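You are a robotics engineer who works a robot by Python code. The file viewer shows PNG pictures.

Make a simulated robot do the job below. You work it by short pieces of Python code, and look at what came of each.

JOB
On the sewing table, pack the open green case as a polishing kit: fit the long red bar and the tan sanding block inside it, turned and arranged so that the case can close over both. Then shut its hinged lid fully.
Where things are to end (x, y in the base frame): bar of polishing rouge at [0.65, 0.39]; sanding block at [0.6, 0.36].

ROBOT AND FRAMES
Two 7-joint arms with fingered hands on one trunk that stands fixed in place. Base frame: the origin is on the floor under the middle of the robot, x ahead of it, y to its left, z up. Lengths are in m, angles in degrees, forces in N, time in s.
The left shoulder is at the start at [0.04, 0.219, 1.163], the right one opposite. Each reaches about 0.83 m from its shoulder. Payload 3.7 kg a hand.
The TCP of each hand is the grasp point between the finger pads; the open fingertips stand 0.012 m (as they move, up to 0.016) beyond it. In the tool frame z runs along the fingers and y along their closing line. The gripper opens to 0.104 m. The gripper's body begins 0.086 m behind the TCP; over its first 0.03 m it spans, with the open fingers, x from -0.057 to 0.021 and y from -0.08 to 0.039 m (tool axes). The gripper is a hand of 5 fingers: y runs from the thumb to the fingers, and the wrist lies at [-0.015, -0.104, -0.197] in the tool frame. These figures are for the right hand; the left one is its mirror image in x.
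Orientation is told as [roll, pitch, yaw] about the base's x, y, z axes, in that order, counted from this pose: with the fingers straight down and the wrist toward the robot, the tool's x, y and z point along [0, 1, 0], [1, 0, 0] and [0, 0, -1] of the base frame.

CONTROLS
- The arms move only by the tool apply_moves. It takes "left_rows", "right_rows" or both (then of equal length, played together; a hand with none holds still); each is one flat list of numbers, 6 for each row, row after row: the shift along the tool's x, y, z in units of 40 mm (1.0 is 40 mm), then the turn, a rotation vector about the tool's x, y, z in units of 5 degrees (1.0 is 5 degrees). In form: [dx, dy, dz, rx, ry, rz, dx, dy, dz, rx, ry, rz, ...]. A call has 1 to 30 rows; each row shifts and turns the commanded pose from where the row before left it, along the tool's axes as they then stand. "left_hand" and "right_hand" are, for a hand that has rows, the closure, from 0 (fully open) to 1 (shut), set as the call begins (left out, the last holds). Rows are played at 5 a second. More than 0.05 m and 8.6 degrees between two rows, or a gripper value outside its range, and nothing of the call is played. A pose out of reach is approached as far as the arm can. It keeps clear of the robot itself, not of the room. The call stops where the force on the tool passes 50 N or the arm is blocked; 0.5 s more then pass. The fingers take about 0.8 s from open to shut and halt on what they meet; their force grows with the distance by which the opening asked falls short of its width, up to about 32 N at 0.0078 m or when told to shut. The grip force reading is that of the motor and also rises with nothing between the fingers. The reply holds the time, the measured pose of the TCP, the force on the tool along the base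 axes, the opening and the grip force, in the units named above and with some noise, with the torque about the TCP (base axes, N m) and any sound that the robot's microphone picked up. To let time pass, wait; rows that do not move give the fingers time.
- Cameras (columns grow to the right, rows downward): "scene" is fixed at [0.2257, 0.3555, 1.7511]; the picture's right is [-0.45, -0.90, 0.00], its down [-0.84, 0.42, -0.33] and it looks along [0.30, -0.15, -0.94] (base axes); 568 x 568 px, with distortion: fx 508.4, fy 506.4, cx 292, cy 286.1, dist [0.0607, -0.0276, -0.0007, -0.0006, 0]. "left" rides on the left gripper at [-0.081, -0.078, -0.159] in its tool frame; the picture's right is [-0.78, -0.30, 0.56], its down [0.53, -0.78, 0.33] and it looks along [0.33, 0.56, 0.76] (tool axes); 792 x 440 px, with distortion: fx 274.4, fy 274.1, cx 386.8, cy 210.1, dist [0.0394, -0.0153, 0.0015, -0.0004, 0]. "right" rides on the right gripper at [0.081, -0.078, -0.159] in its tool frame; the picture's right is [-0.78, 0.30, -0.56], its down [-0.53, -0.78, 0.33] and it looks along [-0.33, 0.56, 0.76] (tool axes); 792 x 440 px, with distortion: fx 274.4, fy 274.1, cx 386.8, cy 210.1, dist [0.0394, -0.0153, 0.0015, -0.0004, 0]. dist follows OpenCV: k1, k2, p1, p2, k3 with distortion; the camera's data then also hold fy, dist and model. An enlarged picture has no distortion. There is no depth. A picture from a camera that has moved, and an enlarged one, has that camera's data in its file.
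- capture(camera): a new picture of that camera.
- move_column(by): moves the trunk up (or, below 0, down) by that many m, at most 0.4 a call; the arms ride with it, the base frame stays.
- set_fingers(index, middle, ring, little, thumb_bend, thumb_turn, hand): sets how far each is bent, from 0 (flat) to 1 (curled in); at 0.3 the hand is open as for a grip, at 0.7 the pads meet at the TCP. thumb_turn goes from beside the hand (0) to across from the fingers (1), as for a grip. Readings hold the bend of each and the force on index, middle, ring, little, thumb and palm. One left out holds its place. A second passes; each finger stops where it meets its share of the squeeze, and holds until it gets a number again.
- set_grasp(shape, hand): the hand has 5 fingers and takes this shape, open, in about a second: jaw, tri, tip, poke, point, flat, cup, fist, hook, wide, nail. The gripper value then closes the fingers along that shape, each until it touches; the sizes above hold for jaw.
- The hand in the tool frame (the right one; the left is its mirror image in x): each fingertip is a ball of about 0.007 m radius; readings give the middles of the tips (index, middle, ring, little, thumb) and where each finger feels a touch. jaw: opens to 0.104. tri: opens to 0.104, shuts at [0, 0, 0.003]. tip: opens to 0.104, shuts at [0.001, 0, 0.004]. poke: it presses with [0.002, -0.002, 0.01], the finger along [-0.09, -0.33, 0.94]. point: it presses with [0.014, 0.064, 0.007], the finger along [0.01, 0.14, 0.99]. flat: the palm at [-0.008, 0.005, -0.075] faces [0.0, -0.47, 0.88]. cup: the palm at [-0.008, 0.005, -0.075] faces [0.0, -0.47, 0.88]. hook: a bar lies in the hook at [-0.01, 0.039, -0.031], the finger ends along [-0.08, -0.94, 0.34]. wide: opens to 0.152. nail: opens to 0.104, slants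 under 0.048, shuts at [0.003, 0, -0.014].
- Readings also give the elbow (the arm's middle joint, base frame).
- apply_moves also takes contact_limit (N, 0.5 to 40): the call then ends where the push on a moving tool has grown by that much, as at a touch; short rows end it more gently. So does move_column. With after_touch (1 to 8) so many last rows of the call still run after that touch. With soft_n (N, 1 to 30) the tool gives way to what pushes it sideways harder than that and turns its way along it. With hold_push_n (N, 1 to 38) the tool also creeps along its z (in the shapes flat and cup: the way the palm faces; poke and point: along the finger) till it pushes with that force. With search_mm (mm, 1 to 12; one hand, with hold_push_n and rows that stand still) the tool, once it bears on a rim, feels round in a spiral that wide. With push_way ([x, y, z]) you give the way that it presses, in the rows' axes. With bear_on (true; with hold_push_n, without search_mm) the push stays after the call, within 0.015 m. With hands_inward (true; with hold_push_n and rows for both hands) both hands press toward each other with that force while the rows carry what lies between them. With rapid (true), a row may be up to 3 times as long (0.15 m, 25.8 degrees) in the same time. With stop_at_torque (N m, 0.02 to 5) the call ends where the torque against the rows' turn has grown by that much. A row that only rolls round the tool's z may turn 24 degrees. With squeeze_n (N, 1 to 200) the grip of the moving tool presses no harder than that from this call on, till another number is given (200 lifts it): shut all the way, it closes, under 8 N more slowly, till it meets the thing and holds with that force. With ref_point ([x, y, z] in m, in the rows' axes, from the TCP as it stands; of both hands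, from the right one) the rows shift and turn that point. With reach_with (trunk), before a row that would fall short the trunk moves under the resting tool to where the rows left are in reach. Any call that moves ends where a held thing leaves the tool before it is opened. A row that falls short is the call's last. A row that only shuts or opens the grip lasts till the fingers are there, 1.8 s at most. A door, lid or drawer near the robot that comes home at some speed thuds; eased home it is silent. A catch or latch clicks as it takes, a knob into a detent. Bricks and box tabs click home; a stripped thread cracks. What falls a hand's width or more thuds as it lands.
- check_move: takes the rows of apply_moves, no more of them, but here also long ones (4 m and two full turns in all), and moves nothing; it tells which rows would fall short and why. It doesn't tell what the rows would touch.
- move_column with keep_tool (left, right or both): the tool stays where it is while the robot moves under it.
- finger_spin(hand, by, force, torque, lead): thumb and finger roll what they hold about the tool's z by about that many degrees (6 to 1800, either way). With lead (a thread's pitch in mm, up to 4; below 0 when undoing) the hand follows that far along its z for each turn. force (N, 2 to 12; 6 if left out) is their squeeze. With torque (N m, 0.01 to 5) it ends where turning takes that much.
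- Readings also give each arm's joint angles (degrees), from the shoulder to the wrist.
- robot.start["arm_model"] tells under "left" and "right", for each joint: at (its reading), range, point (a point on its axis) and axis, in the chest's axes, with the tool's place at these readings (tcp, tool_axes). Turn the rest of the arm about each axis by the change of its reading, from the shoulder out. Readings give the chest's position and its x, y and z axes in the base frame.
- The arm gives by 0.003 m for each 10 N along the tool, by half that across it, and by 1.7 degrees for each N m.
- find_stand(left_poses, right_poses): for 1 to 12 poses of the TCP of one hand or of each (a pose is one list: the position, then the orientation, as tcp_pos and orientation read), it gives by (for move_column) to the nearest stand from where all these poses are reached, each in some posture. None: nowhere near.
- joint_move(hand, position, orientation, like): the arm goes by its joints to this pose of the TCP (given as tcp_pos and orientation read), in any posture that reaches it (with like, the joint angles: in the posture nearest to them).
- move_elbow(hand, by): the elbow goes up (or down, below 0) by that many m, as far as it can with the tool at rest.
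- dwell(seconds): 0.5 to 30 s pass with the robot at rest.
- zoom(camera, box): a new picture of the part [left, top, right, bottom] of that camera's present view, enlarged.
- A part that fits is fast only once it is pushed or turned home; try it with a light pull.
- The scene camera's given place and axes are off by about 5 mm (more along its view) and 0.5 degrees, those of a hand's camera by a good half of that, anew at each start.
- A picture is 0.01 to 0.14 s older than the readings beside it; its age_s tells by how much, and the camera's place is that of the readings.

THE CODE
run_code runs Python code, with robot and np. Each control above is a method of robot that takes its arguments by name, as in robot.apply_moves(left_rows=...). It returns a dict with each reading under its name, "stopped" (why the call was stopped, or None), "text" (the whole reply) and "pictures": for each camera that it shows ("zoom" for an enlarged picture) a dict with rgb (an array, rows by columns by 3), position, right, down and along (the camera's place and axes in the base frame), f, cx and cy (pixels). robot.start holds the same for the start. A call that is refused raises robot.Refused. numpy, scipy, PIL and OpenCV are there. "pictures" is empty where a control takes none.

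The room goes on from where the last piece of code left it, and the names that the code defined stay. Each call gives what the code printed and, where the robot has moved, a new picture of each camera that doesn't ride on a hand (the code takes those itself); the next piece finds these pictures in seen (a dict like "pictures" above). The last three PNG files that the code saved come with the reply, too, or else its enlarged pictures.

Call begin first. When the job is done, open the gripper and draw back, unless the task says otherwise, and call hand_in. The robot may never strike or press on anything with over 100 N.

Request:
begin()

```text
The code runs in /workdir/runs/start0.
time_s: 0.0
left_tcp_pos: [0.3079, 0.3565, 1.1226]
left_orientation: [-0.2, 0.0, 0.0]
left_force: [0.8, -0.5, -0.4]
left_moment: [0.03, -0.05, -0.02]
left_gripper_width: 0.1034
left_finger_force: 0.1
left_shape: jaw
left_bend: [0.3, 0.3, 0.3, 0.3, 0.3, 0.97]
left_finger forces: [0.0, 0.0, 0.0, 0.0, 0.1, 0.0]
left_fingertips: [[-0.0066, 0.0588, 0.0028], [0.0109, 0.0594, 0.0042], [0.0288, 0.0599, 0.0], [0.0433, 0.0571, -0.0192], [-0.0002, -0.0588, 0.0021]]
left_joint angles: [29.1, 71.8, 25.3, 134.9, 88.6, -114.6, 39.2]
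left_elbow: [0.1004, 0.5245, 1.0928]
right_tcp_pos: [0.4268, 0.0017, 1.1621]
right_orientation: [-0.1, 0.0, -0.1]
right_force: [0.0, 0.5, -0.3]
right_moment: [0.01, -0.02, 0.0]
right_gripper_width: 0.1034
right_finger_force: 0.1
right_shape: jaw
right_bend: [0.3, 0.3, 0.3, 0.3, 0.3, 0.97]
right_finger forces: [0.1, 0.0, 0.0, 0.0, 0.0, 0.0]
right_fingertips: [[0.0065, 0.0581, 0.0039], [-0.0104, 0.0588, 0.0045], [-0.0281, 0.0588, -0.0006], [-0.0433, 0.0574, -0.0194], [-0.0003, -0.0591, 0.002]]
right_joint angles: [123.2, 19.5, -88.0, 106.2, -93.2, 91.7, -93.4]
right_elbow: [0.2957, -0.3042, 1.3298]
trunk travel left (down, up): [-0.4, 0.071]
chest position: [0.0016, 0.0028, 1.1625]
chest axes: [[1.0, 0.0, -0.0012], [0.0, 1.0, -0.0017], [0.0012, 0.0017, 1.0]]
at 0 s; pictures: scene
```

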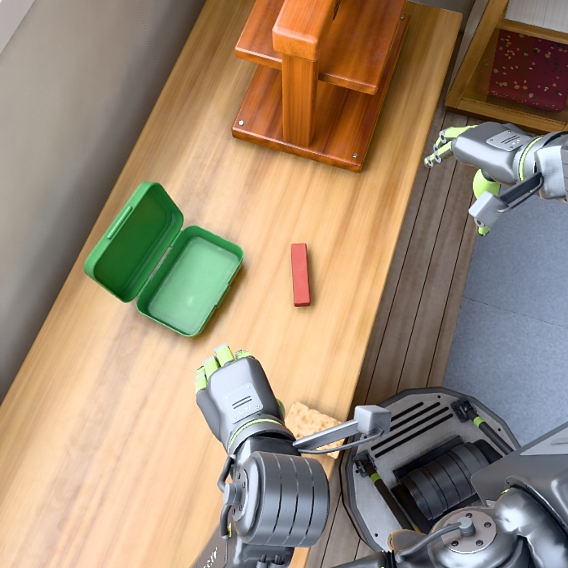

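```python
from PIL import Image
print(robot.start.keys())
print(robot.start['arm_model'])
print({k:v for k,v in robot.start['pictures']['scene'].items() if k!='rgb'})
def save(p,name):
    Image.fromarray(np.asarray(p['rgb']).astype(np.uint8)).save(name)
z=robot.zoom(camera='scene',box=[70,160,270,360])
save(z['pictures']['zoom'],'z1.png')
print({k:v for k,v in z['pictures']['zoom'].items() if k!='rgb'})
l=robot.capture(camera='left'); save(l['pictures']['left'],'l.png')
r=robot.capture(camera='right'); save(r['pictures']['right'],'r.png')
print(l['text'])
print({k:v for k,v in l['pictures']['left'].items() if k!='rgb'})
```

```text
dict_keys(['stopped', 'text', 'time_s', 'left_tcp_pos', 'left_orientation', 'left_force', 'left_moment', 'left_gripper_width', 'left_finger_force', 'left_shape', 'left_bend', 'left_finger forces', 'left_fingertips', 'left_joint angles', 'left_elbow', 'right_tcp_pos', 'right_orientation', 'right_force', 'right_moment', 'right_gripper_width', 'right_finger_force', 'right_shape', 'right_bend', 'right_finger forces', 'right_fingertips', 'right_joint angles', 'right_elbow', 'trunk travel left (down, up)', 'chest position', 'chest axes', 'pictures', 'arm_model'])
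{'left': {'at': [29.12, 71.82, 25.35, 134.88, 88.57, -114.58, 39.25], 'range': [[-66.0, 170.0], [-23.0, 147.0], [-147.0, 147.0], [2.0, 144.0], [-164.0, 164.0], [-115.0, 115.0], [-172.0, 172.0]], 'point': [[0.0386, 0.1487, 0.0009], [0.0386, 0.2172, 0.001], [0.0531, 0.3077, -0.0248], [0.0987, 0.5214, -0.069], [0.1383, 0.4826, 0.0092], [0.2003, 0.3678, 0.1595], [0.2335, 0.3679, 0.1156]], 'axis': [[0.0, -1.0, -0.0017], [0.873, -0.0008, 0.4877], [-0.1522, -0.9505, 0.2708], [0.7925, -0.2811, -0.5413], [-0.3111, 0.577, -0.7552], [-0.5046, -0.7737, -0.3832], [-0.603, -0.0018, 0.7977]], 'slides': [False, False, False, False, False, False, False], 'tcp': [0.305, 0.3532, -0.0376], 'tool_axes': [[-0.0001, 1.0, 0.0022], [1.0, 0.0001, 0.0015], [0.0015, 0.0022, -1.0]]}, 'right': {'at': [123.24, 19.53, -88.0, 106.22, -93.21, 91.67, -93.36], 'range': [[-66.0, 170.0], [-23.0, 147.0], [-147.0, 147.0], [2.0, 144.0], [-164.0, 164.0], [-115.0, 115.0], [-172.0, 172.0]], 'point': [[0.0386, -0.1526, 0.0004], [0.0386, -0.2211, 0.0003], [0.1136, -0.253, 0.0495], [0.2937, -0.3086, 0.1685], [0.313, -0.2163, 0.1854], [0.3189, -0.0176, 0.1976], [0.3521, -0.0175, 0.1537]], 'axis': [[0.0, -1.0, -0.0017], [0.5492, 0.0014, -0.8357], [0.7876, -0.3352, 0.517], [-0.5586, -0.0342, 0.8288], [0.0297, 0.9977, 0.0613], [-0.7963, 0.0607, -0.6018], [0.603, 0.0019, -0.7977]], 'slides': [False, False, False, False, False, False, False], 'tcp': [0.4237, -0.0021, 0.0006], 'tool_axes': [[0.0005, 1.0, 0.0027], [1.0, -0.0005, 0.0015], [0.0015, 0.0027, -1.0]]}}
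{'position': array([0.2257, 0.3555, 1.7511]), 'right': array([-0.4456, -0.8952,  0.    ]), 'down': array([-0.8447,  0.4204, -0.3312]), 'along': array([ 0.2965, -0.1476, -0.9436]), 'f': 508.4, 'cx': 292.0, 'cy': 286.1, 'fy': 506.4, 'dist': array([ 0.0607, -0.0276, -0.0007, -0.0006,  0.    ]), 'model': 'radial', 'age_s': 0.094}
{'position': array([0.2257, 0.3555, 1.7511]), 'right': array([-0.4456, -0.8952,  0.    ]), 'down': array([-0.8447,  0.4204, -0.3312]), 'along': array([ 0.2965, -0.1476, -0.9436]), 'f': 1443.0, 'cx': 626.5, 'cy': 357.6, 'age_s': 0.094}
taken
{'position': array([0.229 , 0.2757, 1.2824]), 'right': array([-0.2977, -0.7768, -0.5551]), 'down': array([-0.7772,  0.5348, -0.3316]), 'along': array([ 0.5544,  0.3327, -0.7629]), 'f': 274.4, 'cx': 386.8, 'cy': 210.1, 'fy': 274.1, 'dist': array([ 0.0394, -0.0153,  0.0015, -0.0004,  0.    ]), 'model': 'radial', 'age_s': 0.025}
at 0 s; pictures: z1.png, l.png, r.png
```

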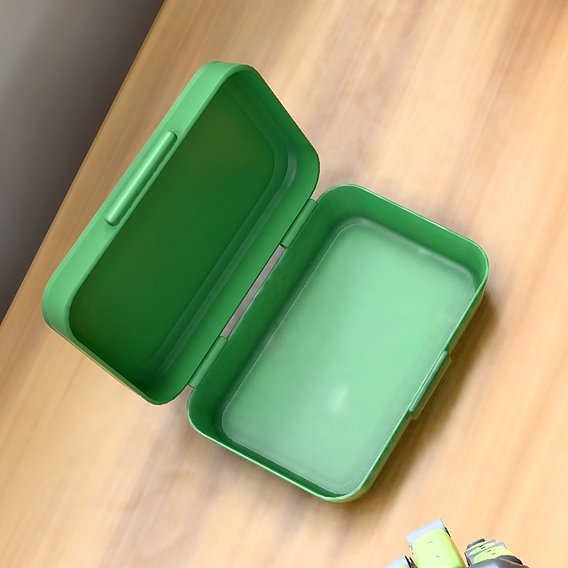

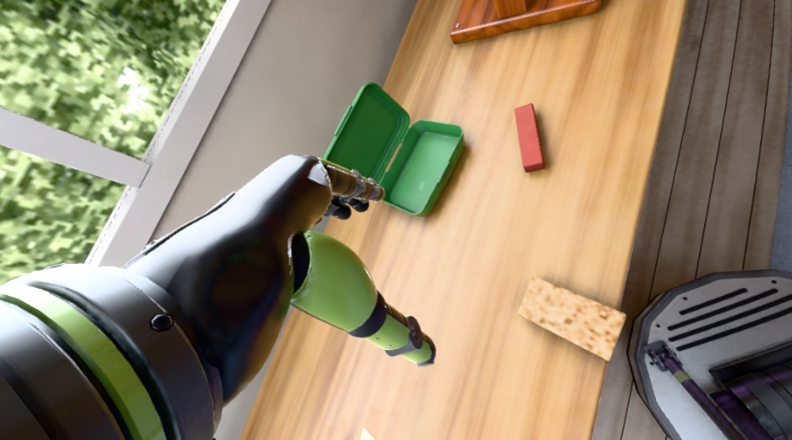

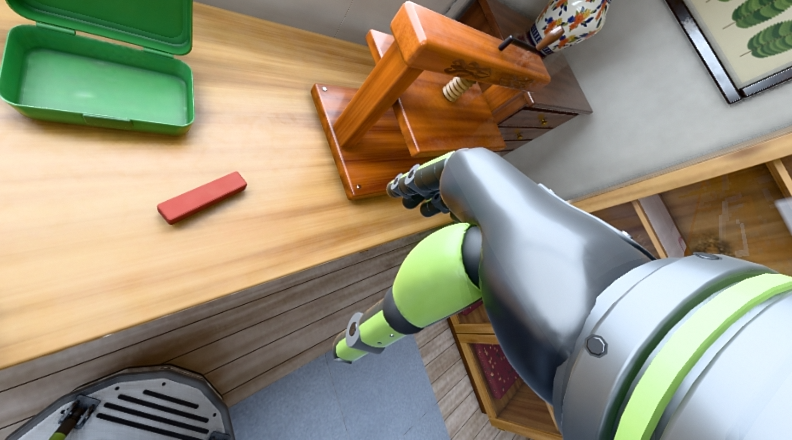

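```python
import cv2
from scipy.spatial.transform import Rotation as Rot
def ray(p,u,v):
    if 'dist' in p and p.get('dist') is not None:
        K=np.array([[p['f'],0,p['cx']],[0,p.get('fy',p['f']),p['cy']],[0,0,1]])
        x,y=cv2.undistortPoints(np.array([[[u,v]]],float),K,np.array(p['dist']))[0,0]
    else:
        x=(u-p['cx'])/p['f']; y=(v-p['cy'])/p.get('fy',p['f'])
    d=x*np.array(p['right'])+y*np.array(p['down'])+np.array(p['along'])
    return np.array(p['position']),d/np.linalg.norm(d)
def onz(p,u,v,z):
    o,d=ray(p,u,v); return o+d*(z-o[2])/d[2]
def tri(*obs):
    A=np.zeros((3,3));b=np.zeros(3);rs=[]
    for p,u,v in obs:
        o,d=ray(p,u,v);M=np.eye(3)-np.outer(d,d);A+=M;b+=M@o;rs.append((o,M))
    X=np.linalg.solve(A,b)
    return X,[round(float(np.linalg.norm(M@(X-o))),4) for o,M in rs]
def proj(p,X):
    X=np.atleast_2d(X)-np.array(p['position'])
    c=np.stack([X@np.array(p['right']),X@np.array(p['down']),X@np.array(p['along'])],1)
    K=np.array([[p['f'],0,p['cx']],[0,p.get('fy',p['f']),p['cy']],[0,0,1]])
    d=np.array(p['dist']) if p.get('dist') is not None else np.zeros(5)
    return cv2.projectPoints(c,np.zeros(3),np.zeros(3),K,d)[0][:,0,:]
np.set_printoptions(precision=4,suppress=True)
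S0=robot.start['pictures']['scene'];L0=l['pictures']['left'];R0=r['pictures']['right'];ZS_case=z['pictures']['zoom']
def zoom(cam,box,name=None):
    p=robot.zoom(camera=cam,box=box)['pictures']['zoom']
    if name: save(p,name)
    return p
ZS_bar=zoom('scene',[255,230,345,320],'a.png')
ZL_bar=zoom('left',[480,90,580,190],'b.png')
ZR_bar=zoom('right',[145,140,265,260],'c.png')
for p in (ZS_bar,ZL_bar,ZR_bar): print(p['rgb'].shape,p['f'],p['cx'],p['cy'])
```

```text
(568, 568, 3) 3198.0 233.6 353.7
(441, 792, 3) 1218.8 -232.4 529.5
(441, 792, 3) 1015.5 1057.1 257.8
at 0 s; pictures: a.png, b.png, c.png
```

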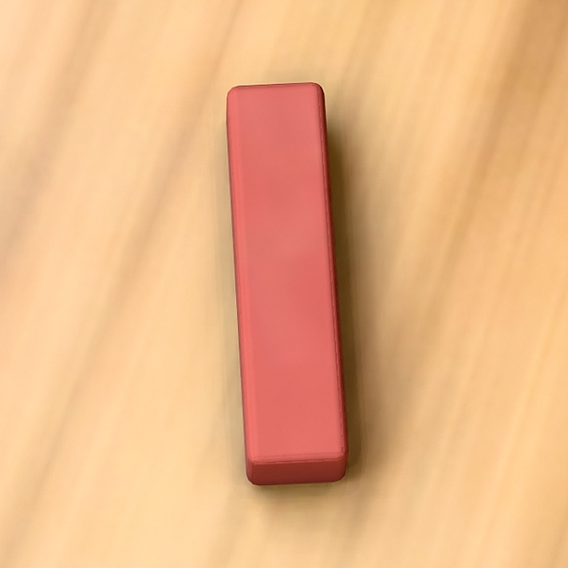

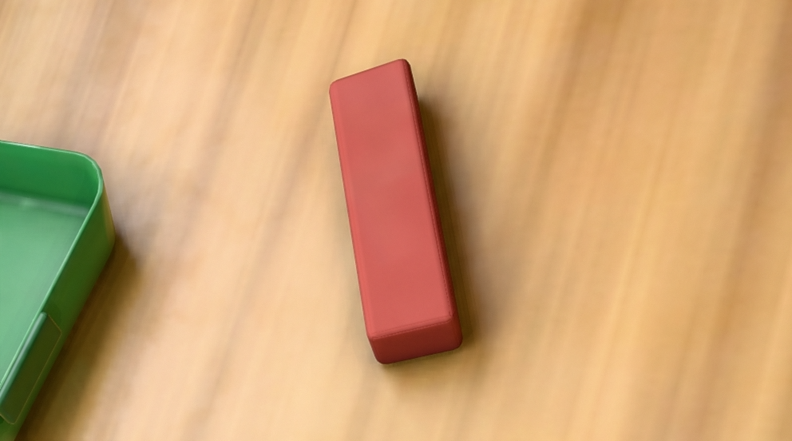

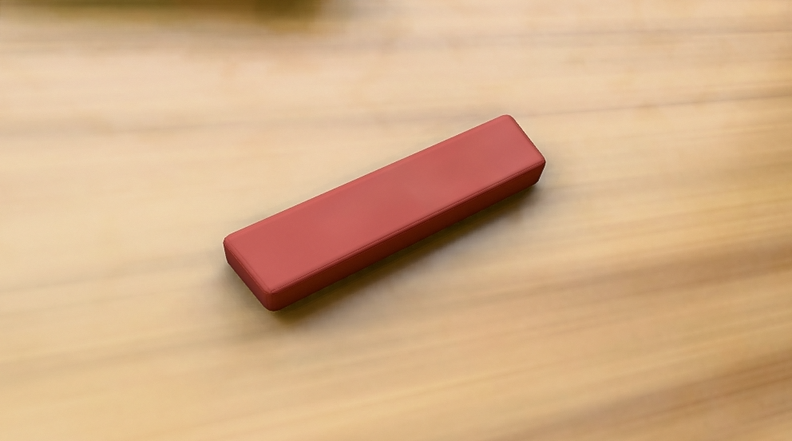

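```python
bar={}
bar['farL']=tri((ZS_bar,228,87),(ZL_bar,330,83),(ZR_bar,508,113))
bar['farR']=tri((ZS_bar,322,83),(ZL_bar,407,58),(ZR_bar,546,161))
bar['nearL']=tri((ZS_bar,247,463),(ZL_bar,367,339),(ZR_bar,222,239))
bar['nearR']=tri((ZS_bar,346,459),(ZL_bar,456,319),(ZR_bar,270,293))
bar['nearRb']=tri((ZS_bar,345,480),(ZL_bar,462,346),(ZR_bar,273,312))
for k,v in bar.items(): print(k,v)
ZL_case=zoom('left',[310,70,490,230],'a.png')
ZR_case=zoom('right',[0,0,230,150],'b.png')
ZL_blk=zoom('left',[500,260,650,380],'c.png')
```

```text
farL (array([0.6066, 0.1628, 0.8019]), [0.005, 0.0061, 0.0018])
farR (array([0.594 , 0.1351, 0.8022]), [0.0048, 0.0061, 0.0023])
nearL (array([0.4894, 0.2152, 0.8002]), [0.004, 0.0047, 0.0008])
nearR (array([0.4767, 0.1872, 0.8017]), [0.004, 0.0055, 0.0019])
nearRb (array([0.477 , 0.1867, 0.7769]), [0.0038, 0.0047, 0.0011])
at 0 s; pictures: a.png, b.png, c.png
```

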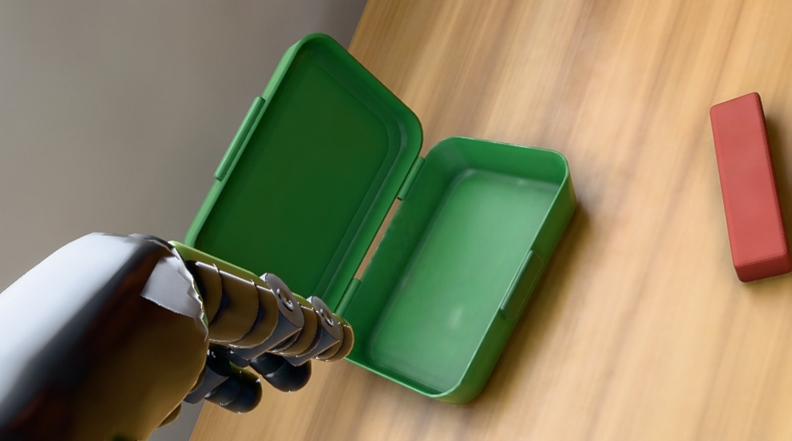

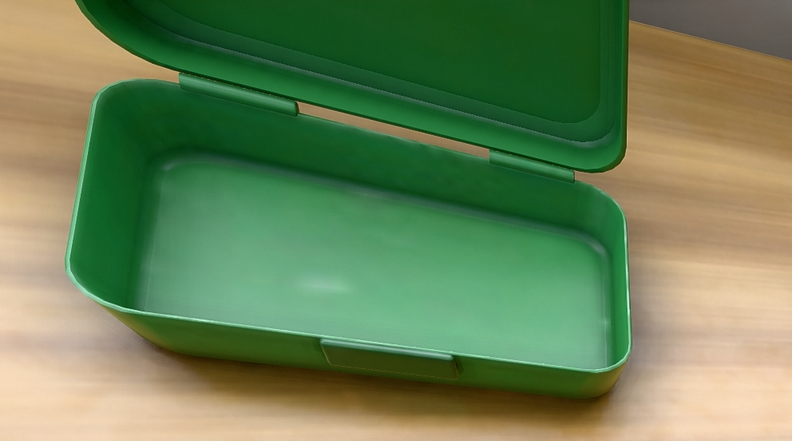

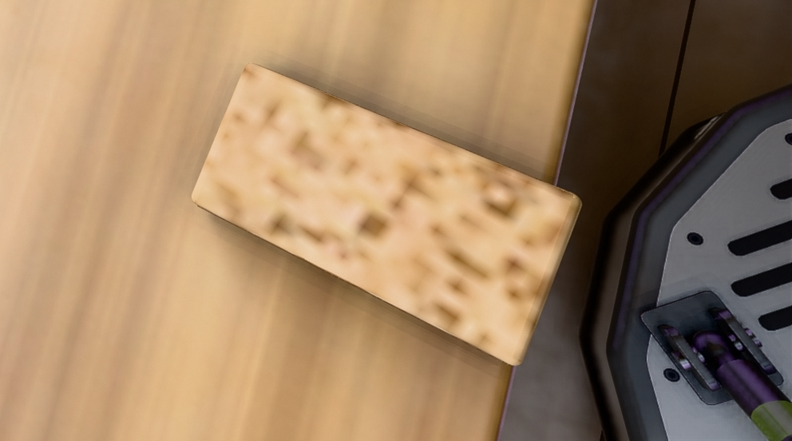

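```python
print('hA1',tri((ZS_case,190,388),(ZR_case,180,79)))
print('hA2',tri((ZS_case,224,339),(ZR_case,298,107),(ZL_case,357,280)))
print('hB1',tri((ZS_case,283,246),(ZR_case,489,157),(ZL_case,400,198)))
print('hB2',tri((ZS_case,314,200),(ZR_case,575,177),(ZL_case,421,158)))
print('latch1',tri((ZS_case,410,411),(ZR_case,321,341),(ZL_case,501,309)))
print('latch2',tri((ZS_case,446,351),(ZR_case,454,356),(ZL_case,531,251)))
print('lidtab1',tri((ZS_case,110,222),(ZL_case,219,180)))
print('lidtab2',tri((ZS_case,174,133),(ZL_case,262,98)))
for zz in (0.80,0.81,0.82):
    print(zz,[onz(ZL_blk,u,v,zz) for u,v in [(247,63),(582,196),(518,367),(190,201)]])
```

```text
hA1 (array([0.6316, 0.4843, 0.8222]), [0.0017, 0.0017])
hA2 (array([0.6538, 0.4475, 0.8249]), [0.004, 0.0024, 0.0044])
hB1 (array([0.6995, 0.3842, 0.8243]), [0.0048, 0.0013, 0.0056])
hB2 (array([0.7231, 0.3517, 0.824 ]), [0.0044, 0.0018, 0.0049])
latch1 (array([0.5494, 0.3546, 0.8206]), [0.0031, 0.0015, 0.0043])
latch2 (array([0.5789, 0.3152, 0.8194]), [0.0033, 0.0022, 0.0044])
lidtab1 (array([0.6935, 0.468 , 0.9574]), [0.004, 0.004])
lidtab2 (array([0.7311, 0.411 , 0.9602]), [0.0049, 0.0049])
0.8 [array([0.3194, 0.2976, 0.8   ]), array([0.2339, 0.2283, 0.8   ]), array([0.1948, 0.2773, 0.8   ]), array([0.2812, 0.346 , 0.8   ])]
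0.81 [array([0.3175, 0.2972, 0.81  ]), array([0.2338, 0.2293, 0.81  ]), array([0.1955, 0.2773, 0.81  ]), array([0.2801, 0.3445, 0.81  ])]
0.82 [array([0.3157, 0.2967, 0.82  ]), array([0.2337, 0.2303, 0.82  ]), array([0.1962, 0.2773, 0.82  ]), array([0.279, 0.343, 0.82 ])]
at 0 s; pictures: none, as the robot has not moved
```

```python
from PIL import ImageDraw
def rect(p,c,ang,zz,half=(0.12,0.1),res=0.0003,grid=0.01):
    a=np.radians(ang);e1=np.array([np.cos(a),np.sin(a),0]);e2=np.array([-np.sin(a),np.cos(a),0])
    us=np.arange(-half[0],half[0],res);vs=np.arange(half[1],-half[1],-res)
    U,V=np.meshgrid(us,vs)
    X=np.array([c[0],c[1],zz])+U[...,None]*e1+V[...,None]*e2
    q=proj(p,X.reshape(-1,3)).reshape(U.shape+(2,)).astype(np.float32)
    im=cv2.remap(np.asarray(p['rgb']).astype(np.uint8),q[...,0],q[...,1],cv2.INTER_CUBIC)
    im=Image.fromarray(im);d=ImageDraw.Draw(im,'RGBA')
    if grid:
        for k in range(-30,31):
            u=(k*grid+half[0])/res;v=(half[1]-k*grid)/res
            col=(255,255,0,150) if k==0 else (255,255,255,110 if k%5==0 else 45)
            d.line([(u,0),(u,im.size[1])],fill=col);d.line([(0,v),(im.size[0],v)],fill=col)
            if k%2==0:
                d.text((u+2,2),str(k),fill=(0,0,0,255));d.text((2,v+2),str(k),fill=(0,0,0,255))
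    return im
C0=(0.62,0.377);A0=-55
rect(ZS_case,C0,A0,0.823).save('a.png');rect(ZL_case,C0,A0,0.823).save('b.png');rect(ZR_case,C0,A0,0.823).save('c.png')
```

```text
at 0 s; pictures: a.png, b.png, c.png
```

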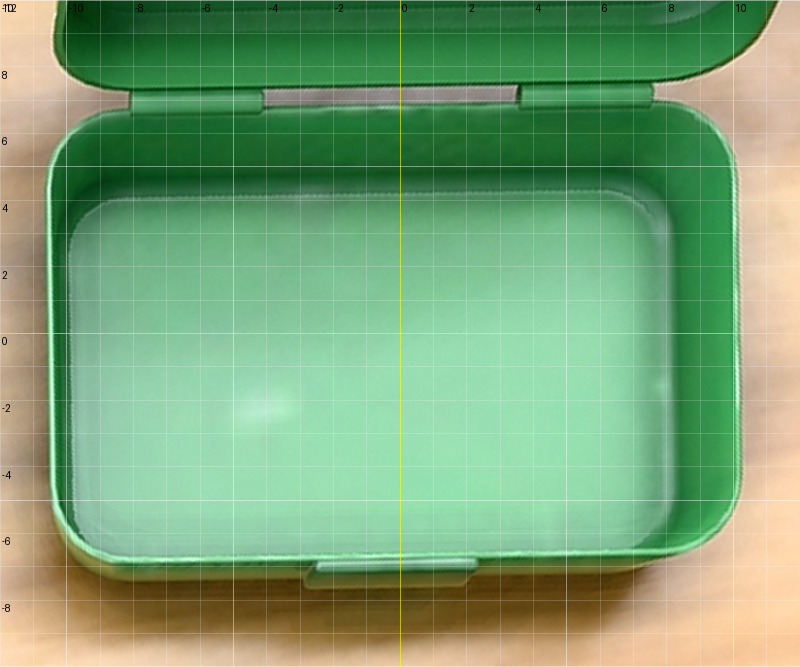

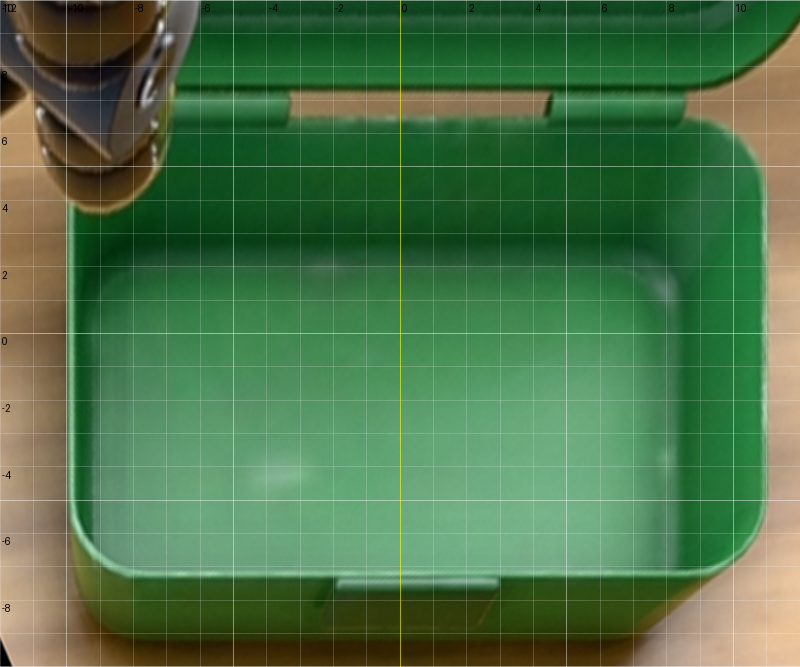

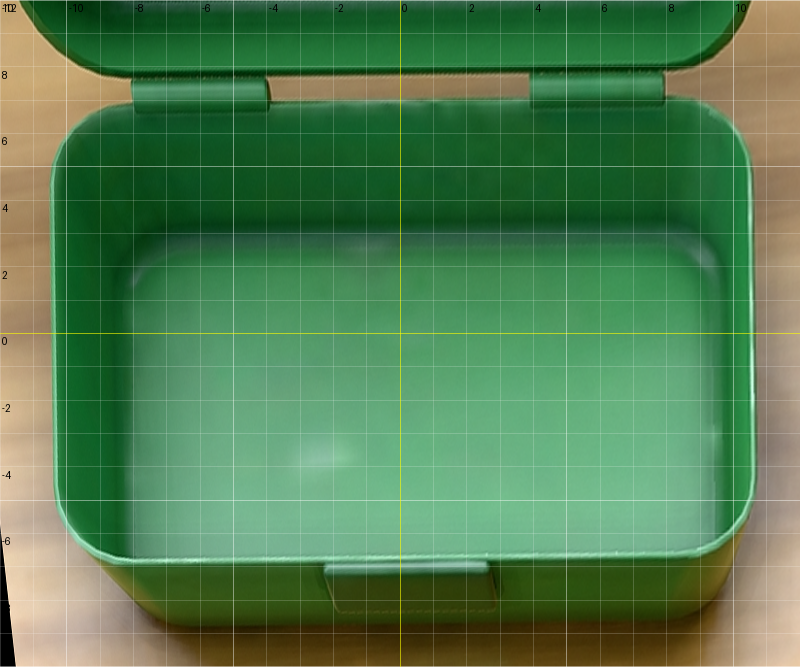

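```python
RB=np.array([[0,1,0],[1,0,0],[0,0,-1.]]).T
def o2R(o): return Rot.from_euler('xyz',o,degrees=True).as_matrix()@RB
def R2o(R): return Rot.from_matrix(R@RB.T).as_euler('xyz',degrees=True)
ST={}
def upd(r):
    for k,v in r.items():
        if k not in('pictures',): ST[k]=v
    return r
upd(robot.start)
def pose(h): return np.array(ST[h+'_tcp_pos'],float),o2R(ST[h+'_orientation'])
def mkrows(p0,R0_,p1,R1,step=0.03,astep=6,n=None):
    rv=Rot.from_matrix(R0_.T@R1).as_rotvec()
    if n is None: n=max(1,int(np.ceil(max(np.linalg.norm(p1-p0)/step,np.degrees(np.linalg.norm(rv))/astep))))
    rows=[];R=R0_.copy();dp=(p1-p0)/n;dR=Rot.from_rotvec(rv/n).as_matrix()
    for i in range(n):
        rows+=list(R.T@dp/0.04)+list(np.degrees(rv/n)/5);R=R@dR
    return [float(x) for x in rows]
def pathrows(h,wps,step=0.03,astep=6,start=None):
    p,R=pose(h) if start is None else start;rows=[]
    for q,o in wps:
        R1=R if o is None else (o2R(o) if np.ndim(o)==1 else np.array(o));q=p if q is None else np.array(q,float)
        rows+=mkrows(p,R,q,R1,step,astep);p,R=q,R1
    return rows
def brief(r,h):
    print('t',r.get('time_s'),'stopped',r.get('stopped'),'|',h,r.get(h+'_tcp_pos'),r.get(h+'_orientation'),'F',r.get(h+'_force'),'w',r.get(h+'_gripper_width'),'gf',r.get(h+'_finger_force'),'ff',r.get(h+'_finger forces'),'q',r.get(h+'_joint angles'),'elb',r.get(h+'_elbow'))
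    known=('time_s','left_','right_','trunk','chest')
    ex=[s for s in r['text'].split('\n') if s and not s.startswith(known)]
    if ex: print('   ',ex)
def go(h,wps,step=0.03,astep=6,hand=None,hold=0,**kw):
    rows=pathrows(h,wps,step,astep)+[0.]*6*hold
    while rows:
        a={h+'_rows':rows[:180]};rows=rows[180:]
        if hand is not None: a[h+'_hand']=hand
        r=upd(robot.apply_moves(**a,**kw));brief(r,h)
        if r['stopped']: break
    return r
def chk(h,wps,step=0.1,astep=20,start=None):
    r=robot.check_move(**{h+'_rows':pathrows(h,wps,step,astep)});print(r['text']);return r
print('table edge',[onz(S0,u,v,0.777) for u,v in [(461,14),(400,212),(350,395)]],[onz(ZL_blk,u,v,0.777) for u,v in [(594,2),(498,438)]])
print('far edge',[onz(S0,u,v,0.777) for u,v in [(205,2),(2,402)]])
for name,P in dict(blk=[0.257,0.287,0.795,0,0,38.7],blk2=[0.257,0.287,0.795,0,0,-141.3],blkw=[0.257,0.287,0.795,0,0,-51.3],bar=[0.542,0.175,0.79,0,0,66],bar2=[0.542,0.175,0.79,0,0,-114],pbar=[0.645,0.39,0.795,0,0,35],pblk=[0.6,0.36,0.8,0,0,-55],pblk2=[0.6,0.36,0.8,0,0,125]).items():
    for h in('left','right'):
        print(name,h,robot.find_stand(**{h+'_poses':[P]})['text'])
```

```text
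table edge [array([ 0.9806, -0.4818,  0.777 ]), array([ 0.5796, -0.0779,  0.777 ]), array([0.2878, 0.2026, 0.777 ])] [array([0.2902, 0.1809, 0.777 ]), array([0.176 , 0.2964, 0.777 ])]
far edge [array([1.2963, 0.0626, 0.777 ]), array([0.5662, 0.7841, 0.777 ])]
blk left by: -0.4
blk right by: None
blk2 left by: 0.0
blk2 right by: None
blkw left by: 0.0
blkw right by: None
bar left by: -0.1
bar right by: -0.1
bar2 left by: -0.1
bar2 right by: None
pbar left by: -0.1
pbar right by: None
pblk left by: -0.1
pblk right by: None
pblk2 left by: None
pblk2 right by: None
at 0 s; pictures: scene
```

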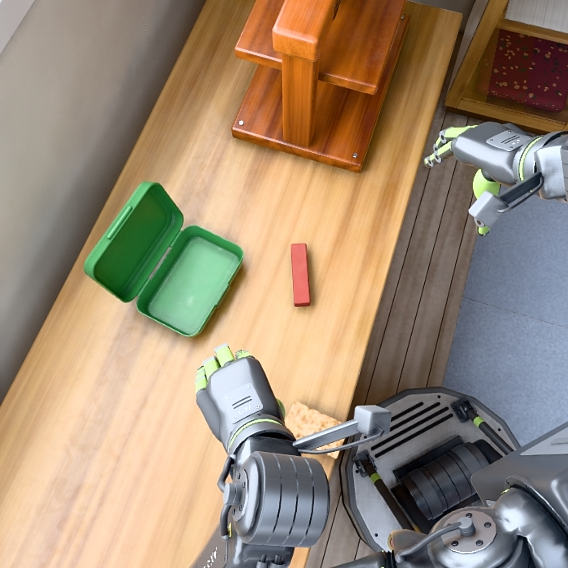

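```python
chk('right',[([0.38,-0.22,1.16],[0,0,0])])
r=go('right',[([0.38,-0.22,1.16],[0,0,0])])
chk('left',[([0.48,0.36,1.05],[0,0,0])])
r=go('left',[([0.48,0.36,1.05],[0,0,0])])
ZS_blk=zoom('scene',[265,380,365,480],'a.png')
L1=robot.capture(camera='left')['pictures']['left'];save(L1,'b.png')
R1=robot.capture(camera='right')['pictures']['right'];save(R1,'c.png')
```

```text
every row is in reach
right fingertips at the last pose, as now bent (base frame): [[0.437, -0.215, 1.157], [0.438, -0.232, 1.156], [0.438, -0.249, 1.16], [0.436, -0.264, 1.179], [0.32, -0.221, 1.158]]
t 2.7 stopped None | right [0.3775, -0.2206, 1.1583] [-0.2, 0.1, -0.2] F [1.1, 0.3, -0.1] w 0.1034 gf 0.0 ff [0.1, 0.0, 0.1, 0.1, 0.0, 0.0] q [124.0, 62.9, -83.4, 128.1, -88.6, 94.0, -114.9] elb [0.1735, -0.4914, 1.2553]
    ["right joints allow a turn about the tool's z of: [310.0, -40.0]"]
every row is in reach
left fingertips at the last pose, as now bent (base frame): [[0.537, 0.354, 1.048], [0.538, 0.371, 1.047], [0.539, 0.388, 1.051], [0.536, 0.403, 1.071], [0.42, 0.36, 1.049]]
t 4.6 stopped None | left [0.4801, 0.3595, 1.0515] [-0.1, 0.3, -0.1] F [0.2, 0.2, -0.1] w 0.1034 gf 0.0 ff [0.1, 0.0, 0.0, 0.0, 0.0, 0.0] q [49.9, 62.3, -20.4, 111.1, 62.9, -94.6, 28.2] elb [0.1683, 0.4966, 1.0804]
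    ["left joints allow a turn about the tool's z of: [160.0, -160.0]"]
at 5 s; pictures: scene, a.png, b.png, c.png
```

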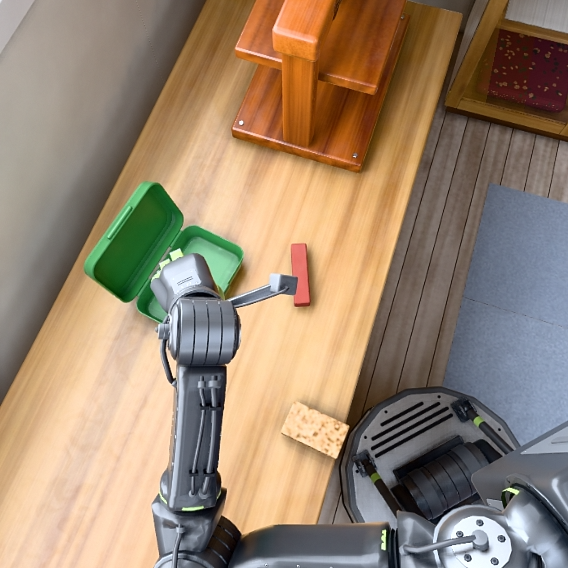

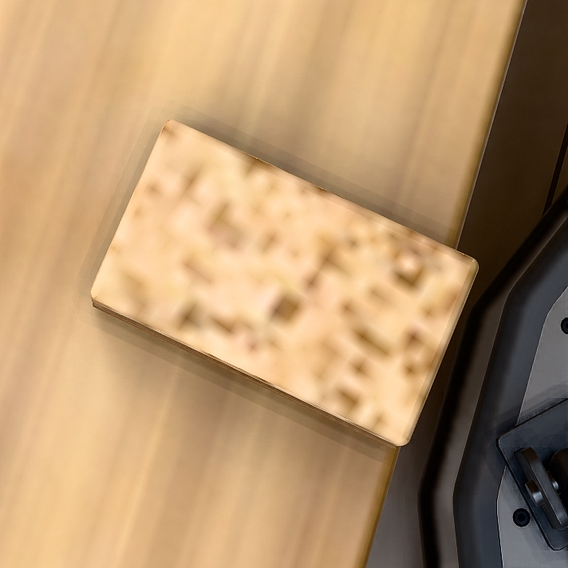

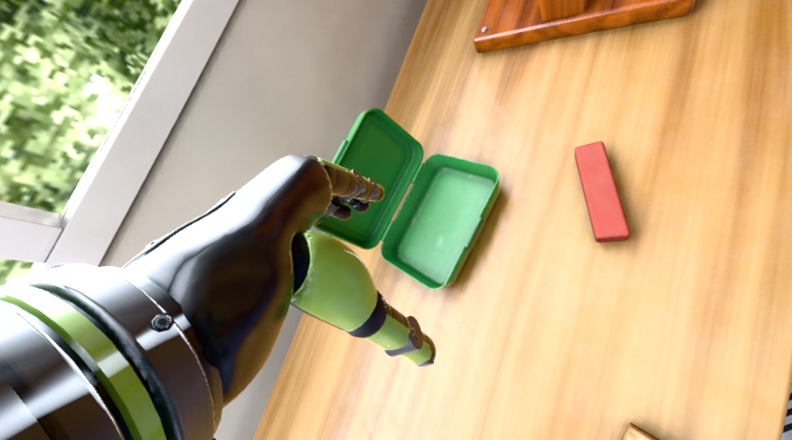

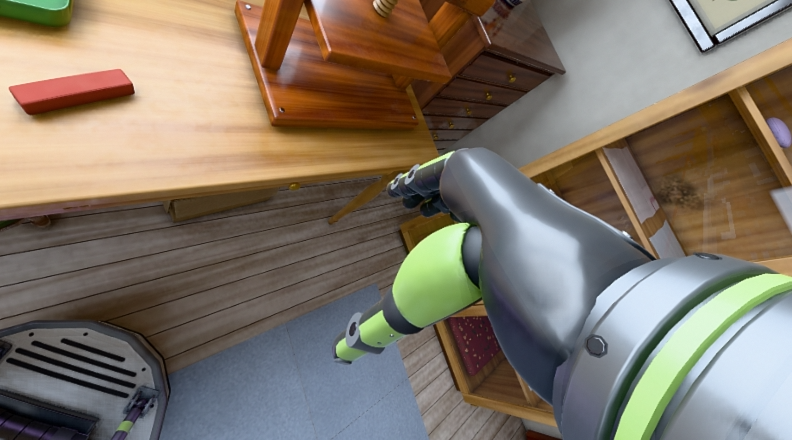

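```python
chk('left',[([0.48,0.40,0.98],[0,0,-70])])
r=go('left',[([0.48,0.40,0.98],[0,0,-70])])
L2=robot.capture(camera='left')['pictures']['left'];save(L2,'b.png')
q=proj(L2,[0.257,0.287,0.79])[0];print(q)
ZL_blk2=zoom('left',[int(q[0]-100),int(q[1]-80),min(791,int(q[0]+100)),int(q[1]+80)],'c.png')
```

```text
every row is in reach
left fingertips at the last pose, as now bent (base frame): [[0.493, 0.344, 0.977], [0.51, 0.349, 0.976], [0.526, 0.354, 0.98], [0.539, 0.362, 0.999], [0.459, 0.456, 0.978]]
t 7.5 stopped None | left [0.4804, 0.4021, 0.9789] [0.5, 0.1, -70.1] F [1.2, -0.6, -0.2] w 0.1034 gf 0.1 ff [0.0, 0.1, 0.1, 0.1, 0.1, 0.0] q [49.1, 57.3, -19.9, 76.9, 93.9, -99.1, -60.2] elb [0.1885, 0.4828, 1.0604]
    ["left joints allow a turn about the tool's z of: [110.0, -230.0]"]
[690.7793 147.5277]
at 7 s; pictures: scene, b.png, c.png
```

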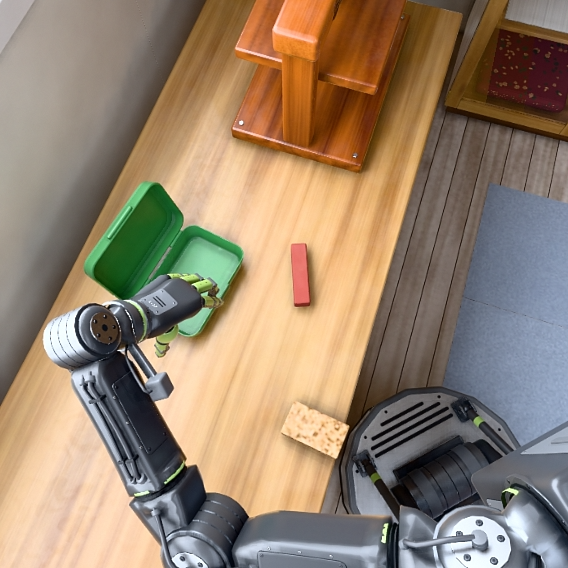

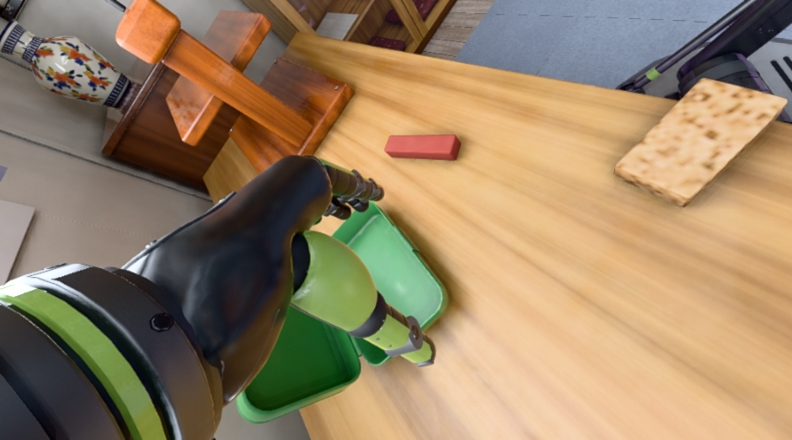

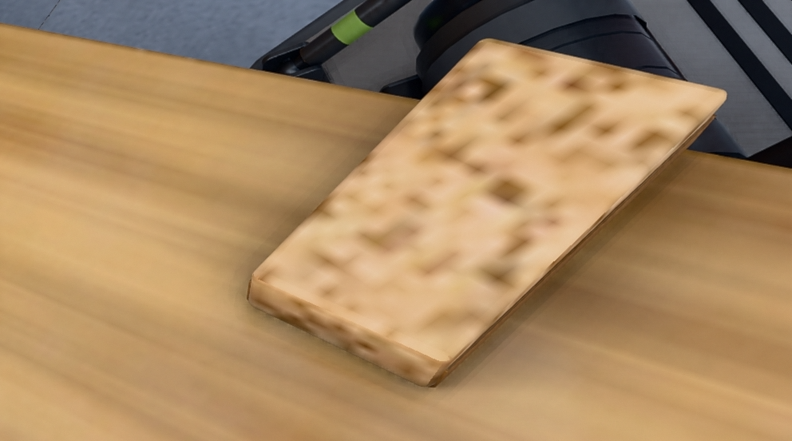

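```python
B={}
B['farR']=tri((ZS_blk,168,119),(ZL_blk,247,63),(ZL_blk2,250,277))
B['nearR']=tri((ZS_blk,479,258),(ZL_blk,583,196),(ZL_blk2,485,37))
B['nearL']=tri((ZS_blk,404,449),(ZL_blk,518,368),(ZL_blk2,730,91))
B['farL']=tri((ZS_blk,89,298),(ZL_blk,190,201),(ZL_blk2,448,365))
for k,v in B.items(): print(k,v)
print('left only',tri((ZL_blk,247,63),(ZL_blk2,250,277)),tri((ZL_blk,583,196),(ZL_blk2,485,37)),tri((ZL_blk,518,368),(ZL_blk2,730,91)),tri((ZL_blk,190,201),(ZL_blk2,448,365)))
for zz in (0.77,0.777,0.785): print(zz,onz(ZL_blk2,433,389,zz),onz(ZL_blk2,246,300,zz))
q=proj(L2,[0.542,0.175,0.79])[0]
ZL_bar2=zoom('left',[int(q[0]-50),int(q[1]-35),int(q[0]+50),int(q[1]+35)],'c.png')
```

```text
farR (array([0.3189, 0.2994, 0.8148]), [0.0041, 0.0033, 0.0012])
nearR (array([0.2362, 0.2325, 0.8157]), [0.0041, 0.0039, 0.0008])
nearL (array([0.1982, 0.2794, 0.8146]), [0.0035, 0.0033, 0.0012])
farL (array([0.2814, 0.346 , 0.8143]), [0.0037, 0.0027, 0.0013])
left only (array([0.3177, 0.2968, 0.8113]), [0.0005, 0.0005]) (array([0.2334, 0.2292, 0.8104]), [0.0003, 0.0003]) (array([0.196 , 0.2769, 0.8105]), [0.0009, 0.0009]) (array([0.2802, 0.344 , 0.8116]), [0.0004, 0.0004])
0.77 [0.275  0.3385 0.77  ] [0.315  0.2873 0.77  ]
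0.777 [0.2769 0.3405 0.777 ] [0.3162 0.2903 0.777 ]
0.785 [0.279  0.3429 0.785 ] [0.3175 0.2937 0.785 ]
at 7 s; pictures: c.png
```

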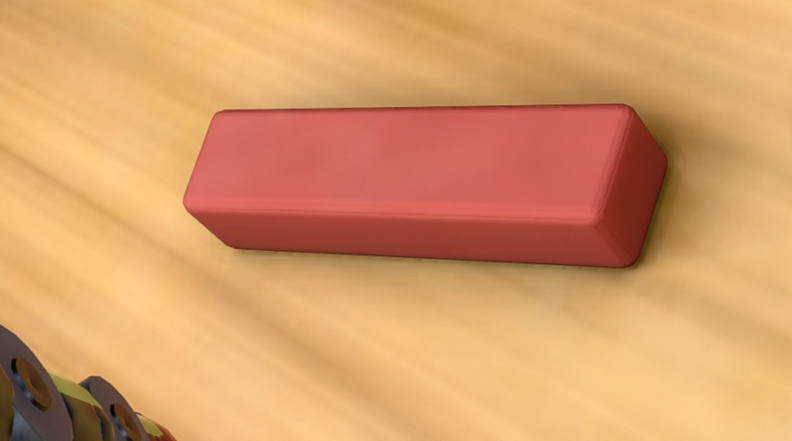

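```python
b=[tri((ZL_bar,330,83),(ZL_bar2,182,205),(ZR_bar,508,113)),tri((ZL_bar,407,58),(ZL_bar2,217,110),(ZR_bar,546,161)),tri((ZL_bar,367,339),(ZL_bar2,597,220),(ZR_bar,222,239)),tri((ZL_bar,456,319),(ZL_bar2,630,103),(ZR_bar,270,293))]
for x in b: print(x)
print(np.mean([x[0] for x in b],0))
b2=[tri((ZL_bar,330,83),(ZL_bar2,182,205)),tri((ZL_bar,407,58),(ZL_bar2,217,110)),tri((ZL_bar,367,339),(ZL_bar2,597,220)),tri((ZL_bar,456,319),(ZL_bar2,630,103))]
for x in b2: print(x)
print(np.mean([x[0] for x in b2],0))
print('bottom',tri((ZL_bar,380,366),(ZL_bar2,634,269)),tri((ZL_bar,463,346),(ZL_bar2,669,160),(ZR_bar,273,312)))
r=go('left',[([0.46,0.36,1.08],[0,0,0])])
print(robot.find_stand(left_poses=[[0.542,0.175,0.79,0,0,66],[0.542,0.175,0.9,0,0,66],[0.645,0.39,0.79,0,0,35],[0.645,0.39,0.9,0,0,35]])['text'])
```

```text
(array([0.5977, 0.1604, 0.8139]), [0.002, 0.0025, 0.0044])
(array([0.5858, 0.1334, 0.8135]), [0.0024, 0.0025, 0.0049])
(array([0.4831, 0.2122, 0.8124]), [0.0011, 0.0018, 0.0029])
(array([0.4714, 0.1848, 0.813 ]), [0.0025, 0.0016, 0.004])
[0.5345 0.1727 0.8132]
(array([0.5956, 0.1599, 0.8131]), [0.0002, 0.0002])
(array([0.5837, 0.1327, 0.8124]), [0.0001, 0.0001])
(array([0.4813, 0.2124, 0.8131]), [0.0002, 0.0002])
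(array([0.4698, 0.1839, 0.8118]), [0.0004, 0.0004])
[0.5326 0.1722 0.8126]
bottom (array([0.4819, 0.2114, 0.7874]), [0.0002, 0.0002]) (array([0.4718, 0.1845, 0.7872]), [0.0017, 0.0018, 0.0034])
t 11.0 stopped None | left [0.4592, 0.3591, 1.0809] [-0.1, 0.3, 0.3] F [-0.5, 0.5, -0.2] w 0.1034 gf 0.0 ff [0.1, 0.0, 0.0, 0.1, 0.1, 0.1] q [54.2, 64.4, -20.0, 113.4, 67.0, -98.8, 30.2] elb [0.1666, 0.5025, 1.093]
    ["left joints allow a turn about the tool's z of: [160.0, -150.0]"]
by: -0.1
at 11 s; pictures: scene
```

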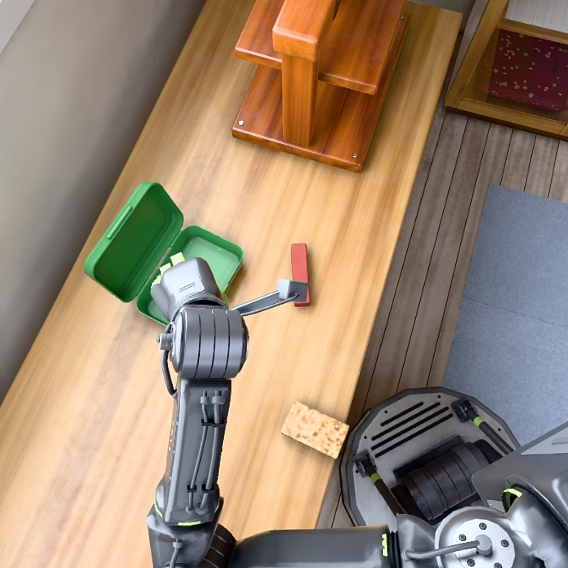

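```python
r=upd(robot.move_column(by=-0.1));brief(r,'left');brief(r,'right');print(r['chest position'])
chk('left',[([0.534,0.172,0.92],[0,0,65.5]),([0.534,0.172,0.79],[0,0,65.5]),([0.534,0.172,0.90],[0,0,65.5]),([0.645,0.39,0.9],[0,0,35]),([0.645,0.39,0.79],[0,0,35])])
```

```text
t 12.8 stopped None | left [0.4593, 0.3598, 0.9822] [-0.1, 0.2, 0.3] F [0.4, 0.4, -0.5] w 0.1034 gf 0.0 ff [0.0, 0.0, 0.0, 0.0, 0.0, 0.2] q [54.1, 64.6, -20.2, 113.3, 67.1, -98.4, 30.2] elb [0.1658, 0.5043, 0.9946]
t 12.8 stopped None | right [0.3789, -0.22, 1.0591] [-0.1, 0.1, -0.2] F [0.4, 1.5, -0.1] w 0.1034 gf 0.1 ff [0.1, 0.0, 0.0, 0.0, 0.0, 0.0] q [124.8, 62.9, -84.4, 128.0, -88.5, 93.5, -114.9] elb [0.1742, -0.4916, 1.1576]
[0.0013, -0.0003, 1.0629]
every row is in reach
left fingertips at the last pose, as now bent (base frame): [[0.697, 0.417, 0.786], [0.688, 0.432, 0.785], [0.679, 0.447, 0.789], [0.668, 0.457, 0.808], [0.597, 0.356, 0.787]]
at 13 s; pictures: scene
```

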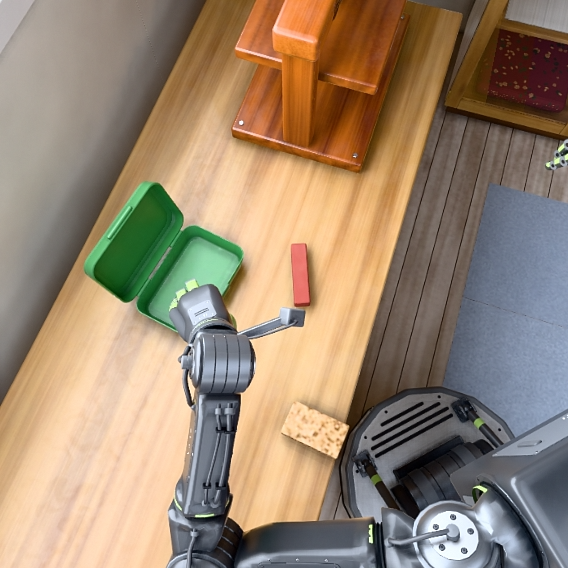

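```python
r=go('left',[([0.534,0.172,0.90],[0,0,65.5])])
L3=robot.capture(camera='left')['pictures']['left'];save(L3,'b.png')
def zoomat(cam,P,X,hw,hh,name=None):
    q=proj(P,X)[0];H,W=P['rgb'].shape[:2]
    box=[int(max(0,q[0]-hw)),int(max(0,q[1]-hh)),int(min(W,q[0]+hw)),int(min(H,q[1]+hh))]
    return zoom(cam,box,name)
ZL_bar3=zoomat('left',L3,[0.534,0.172,0.8],110,90,'c.png')
ZL_case3=zoomat('left',L3,[0.62,0.377,0.85],140,110,'a.png')
```

```text
t 15.4 stopped None | left [0.5348, 0.1699, 0.899] [0.2, -0.5, 65.7] F [-0.3, 0.0, 0.6] w 0.1034 gf 0.1 ff [0.0, 0.0, 0.0, 0.0, 0.0, 0.1] q [93.3, 25.6, -88.7, 90.6, 62.2, -115.8, 122.9] elb [0.3336, 0.337, 1.0804]
    ["left joints allow a turn about the tool's z of: [220.0, -80.0]"]
at 15 s; pictures: scene, b.png, c.png, a.png
```

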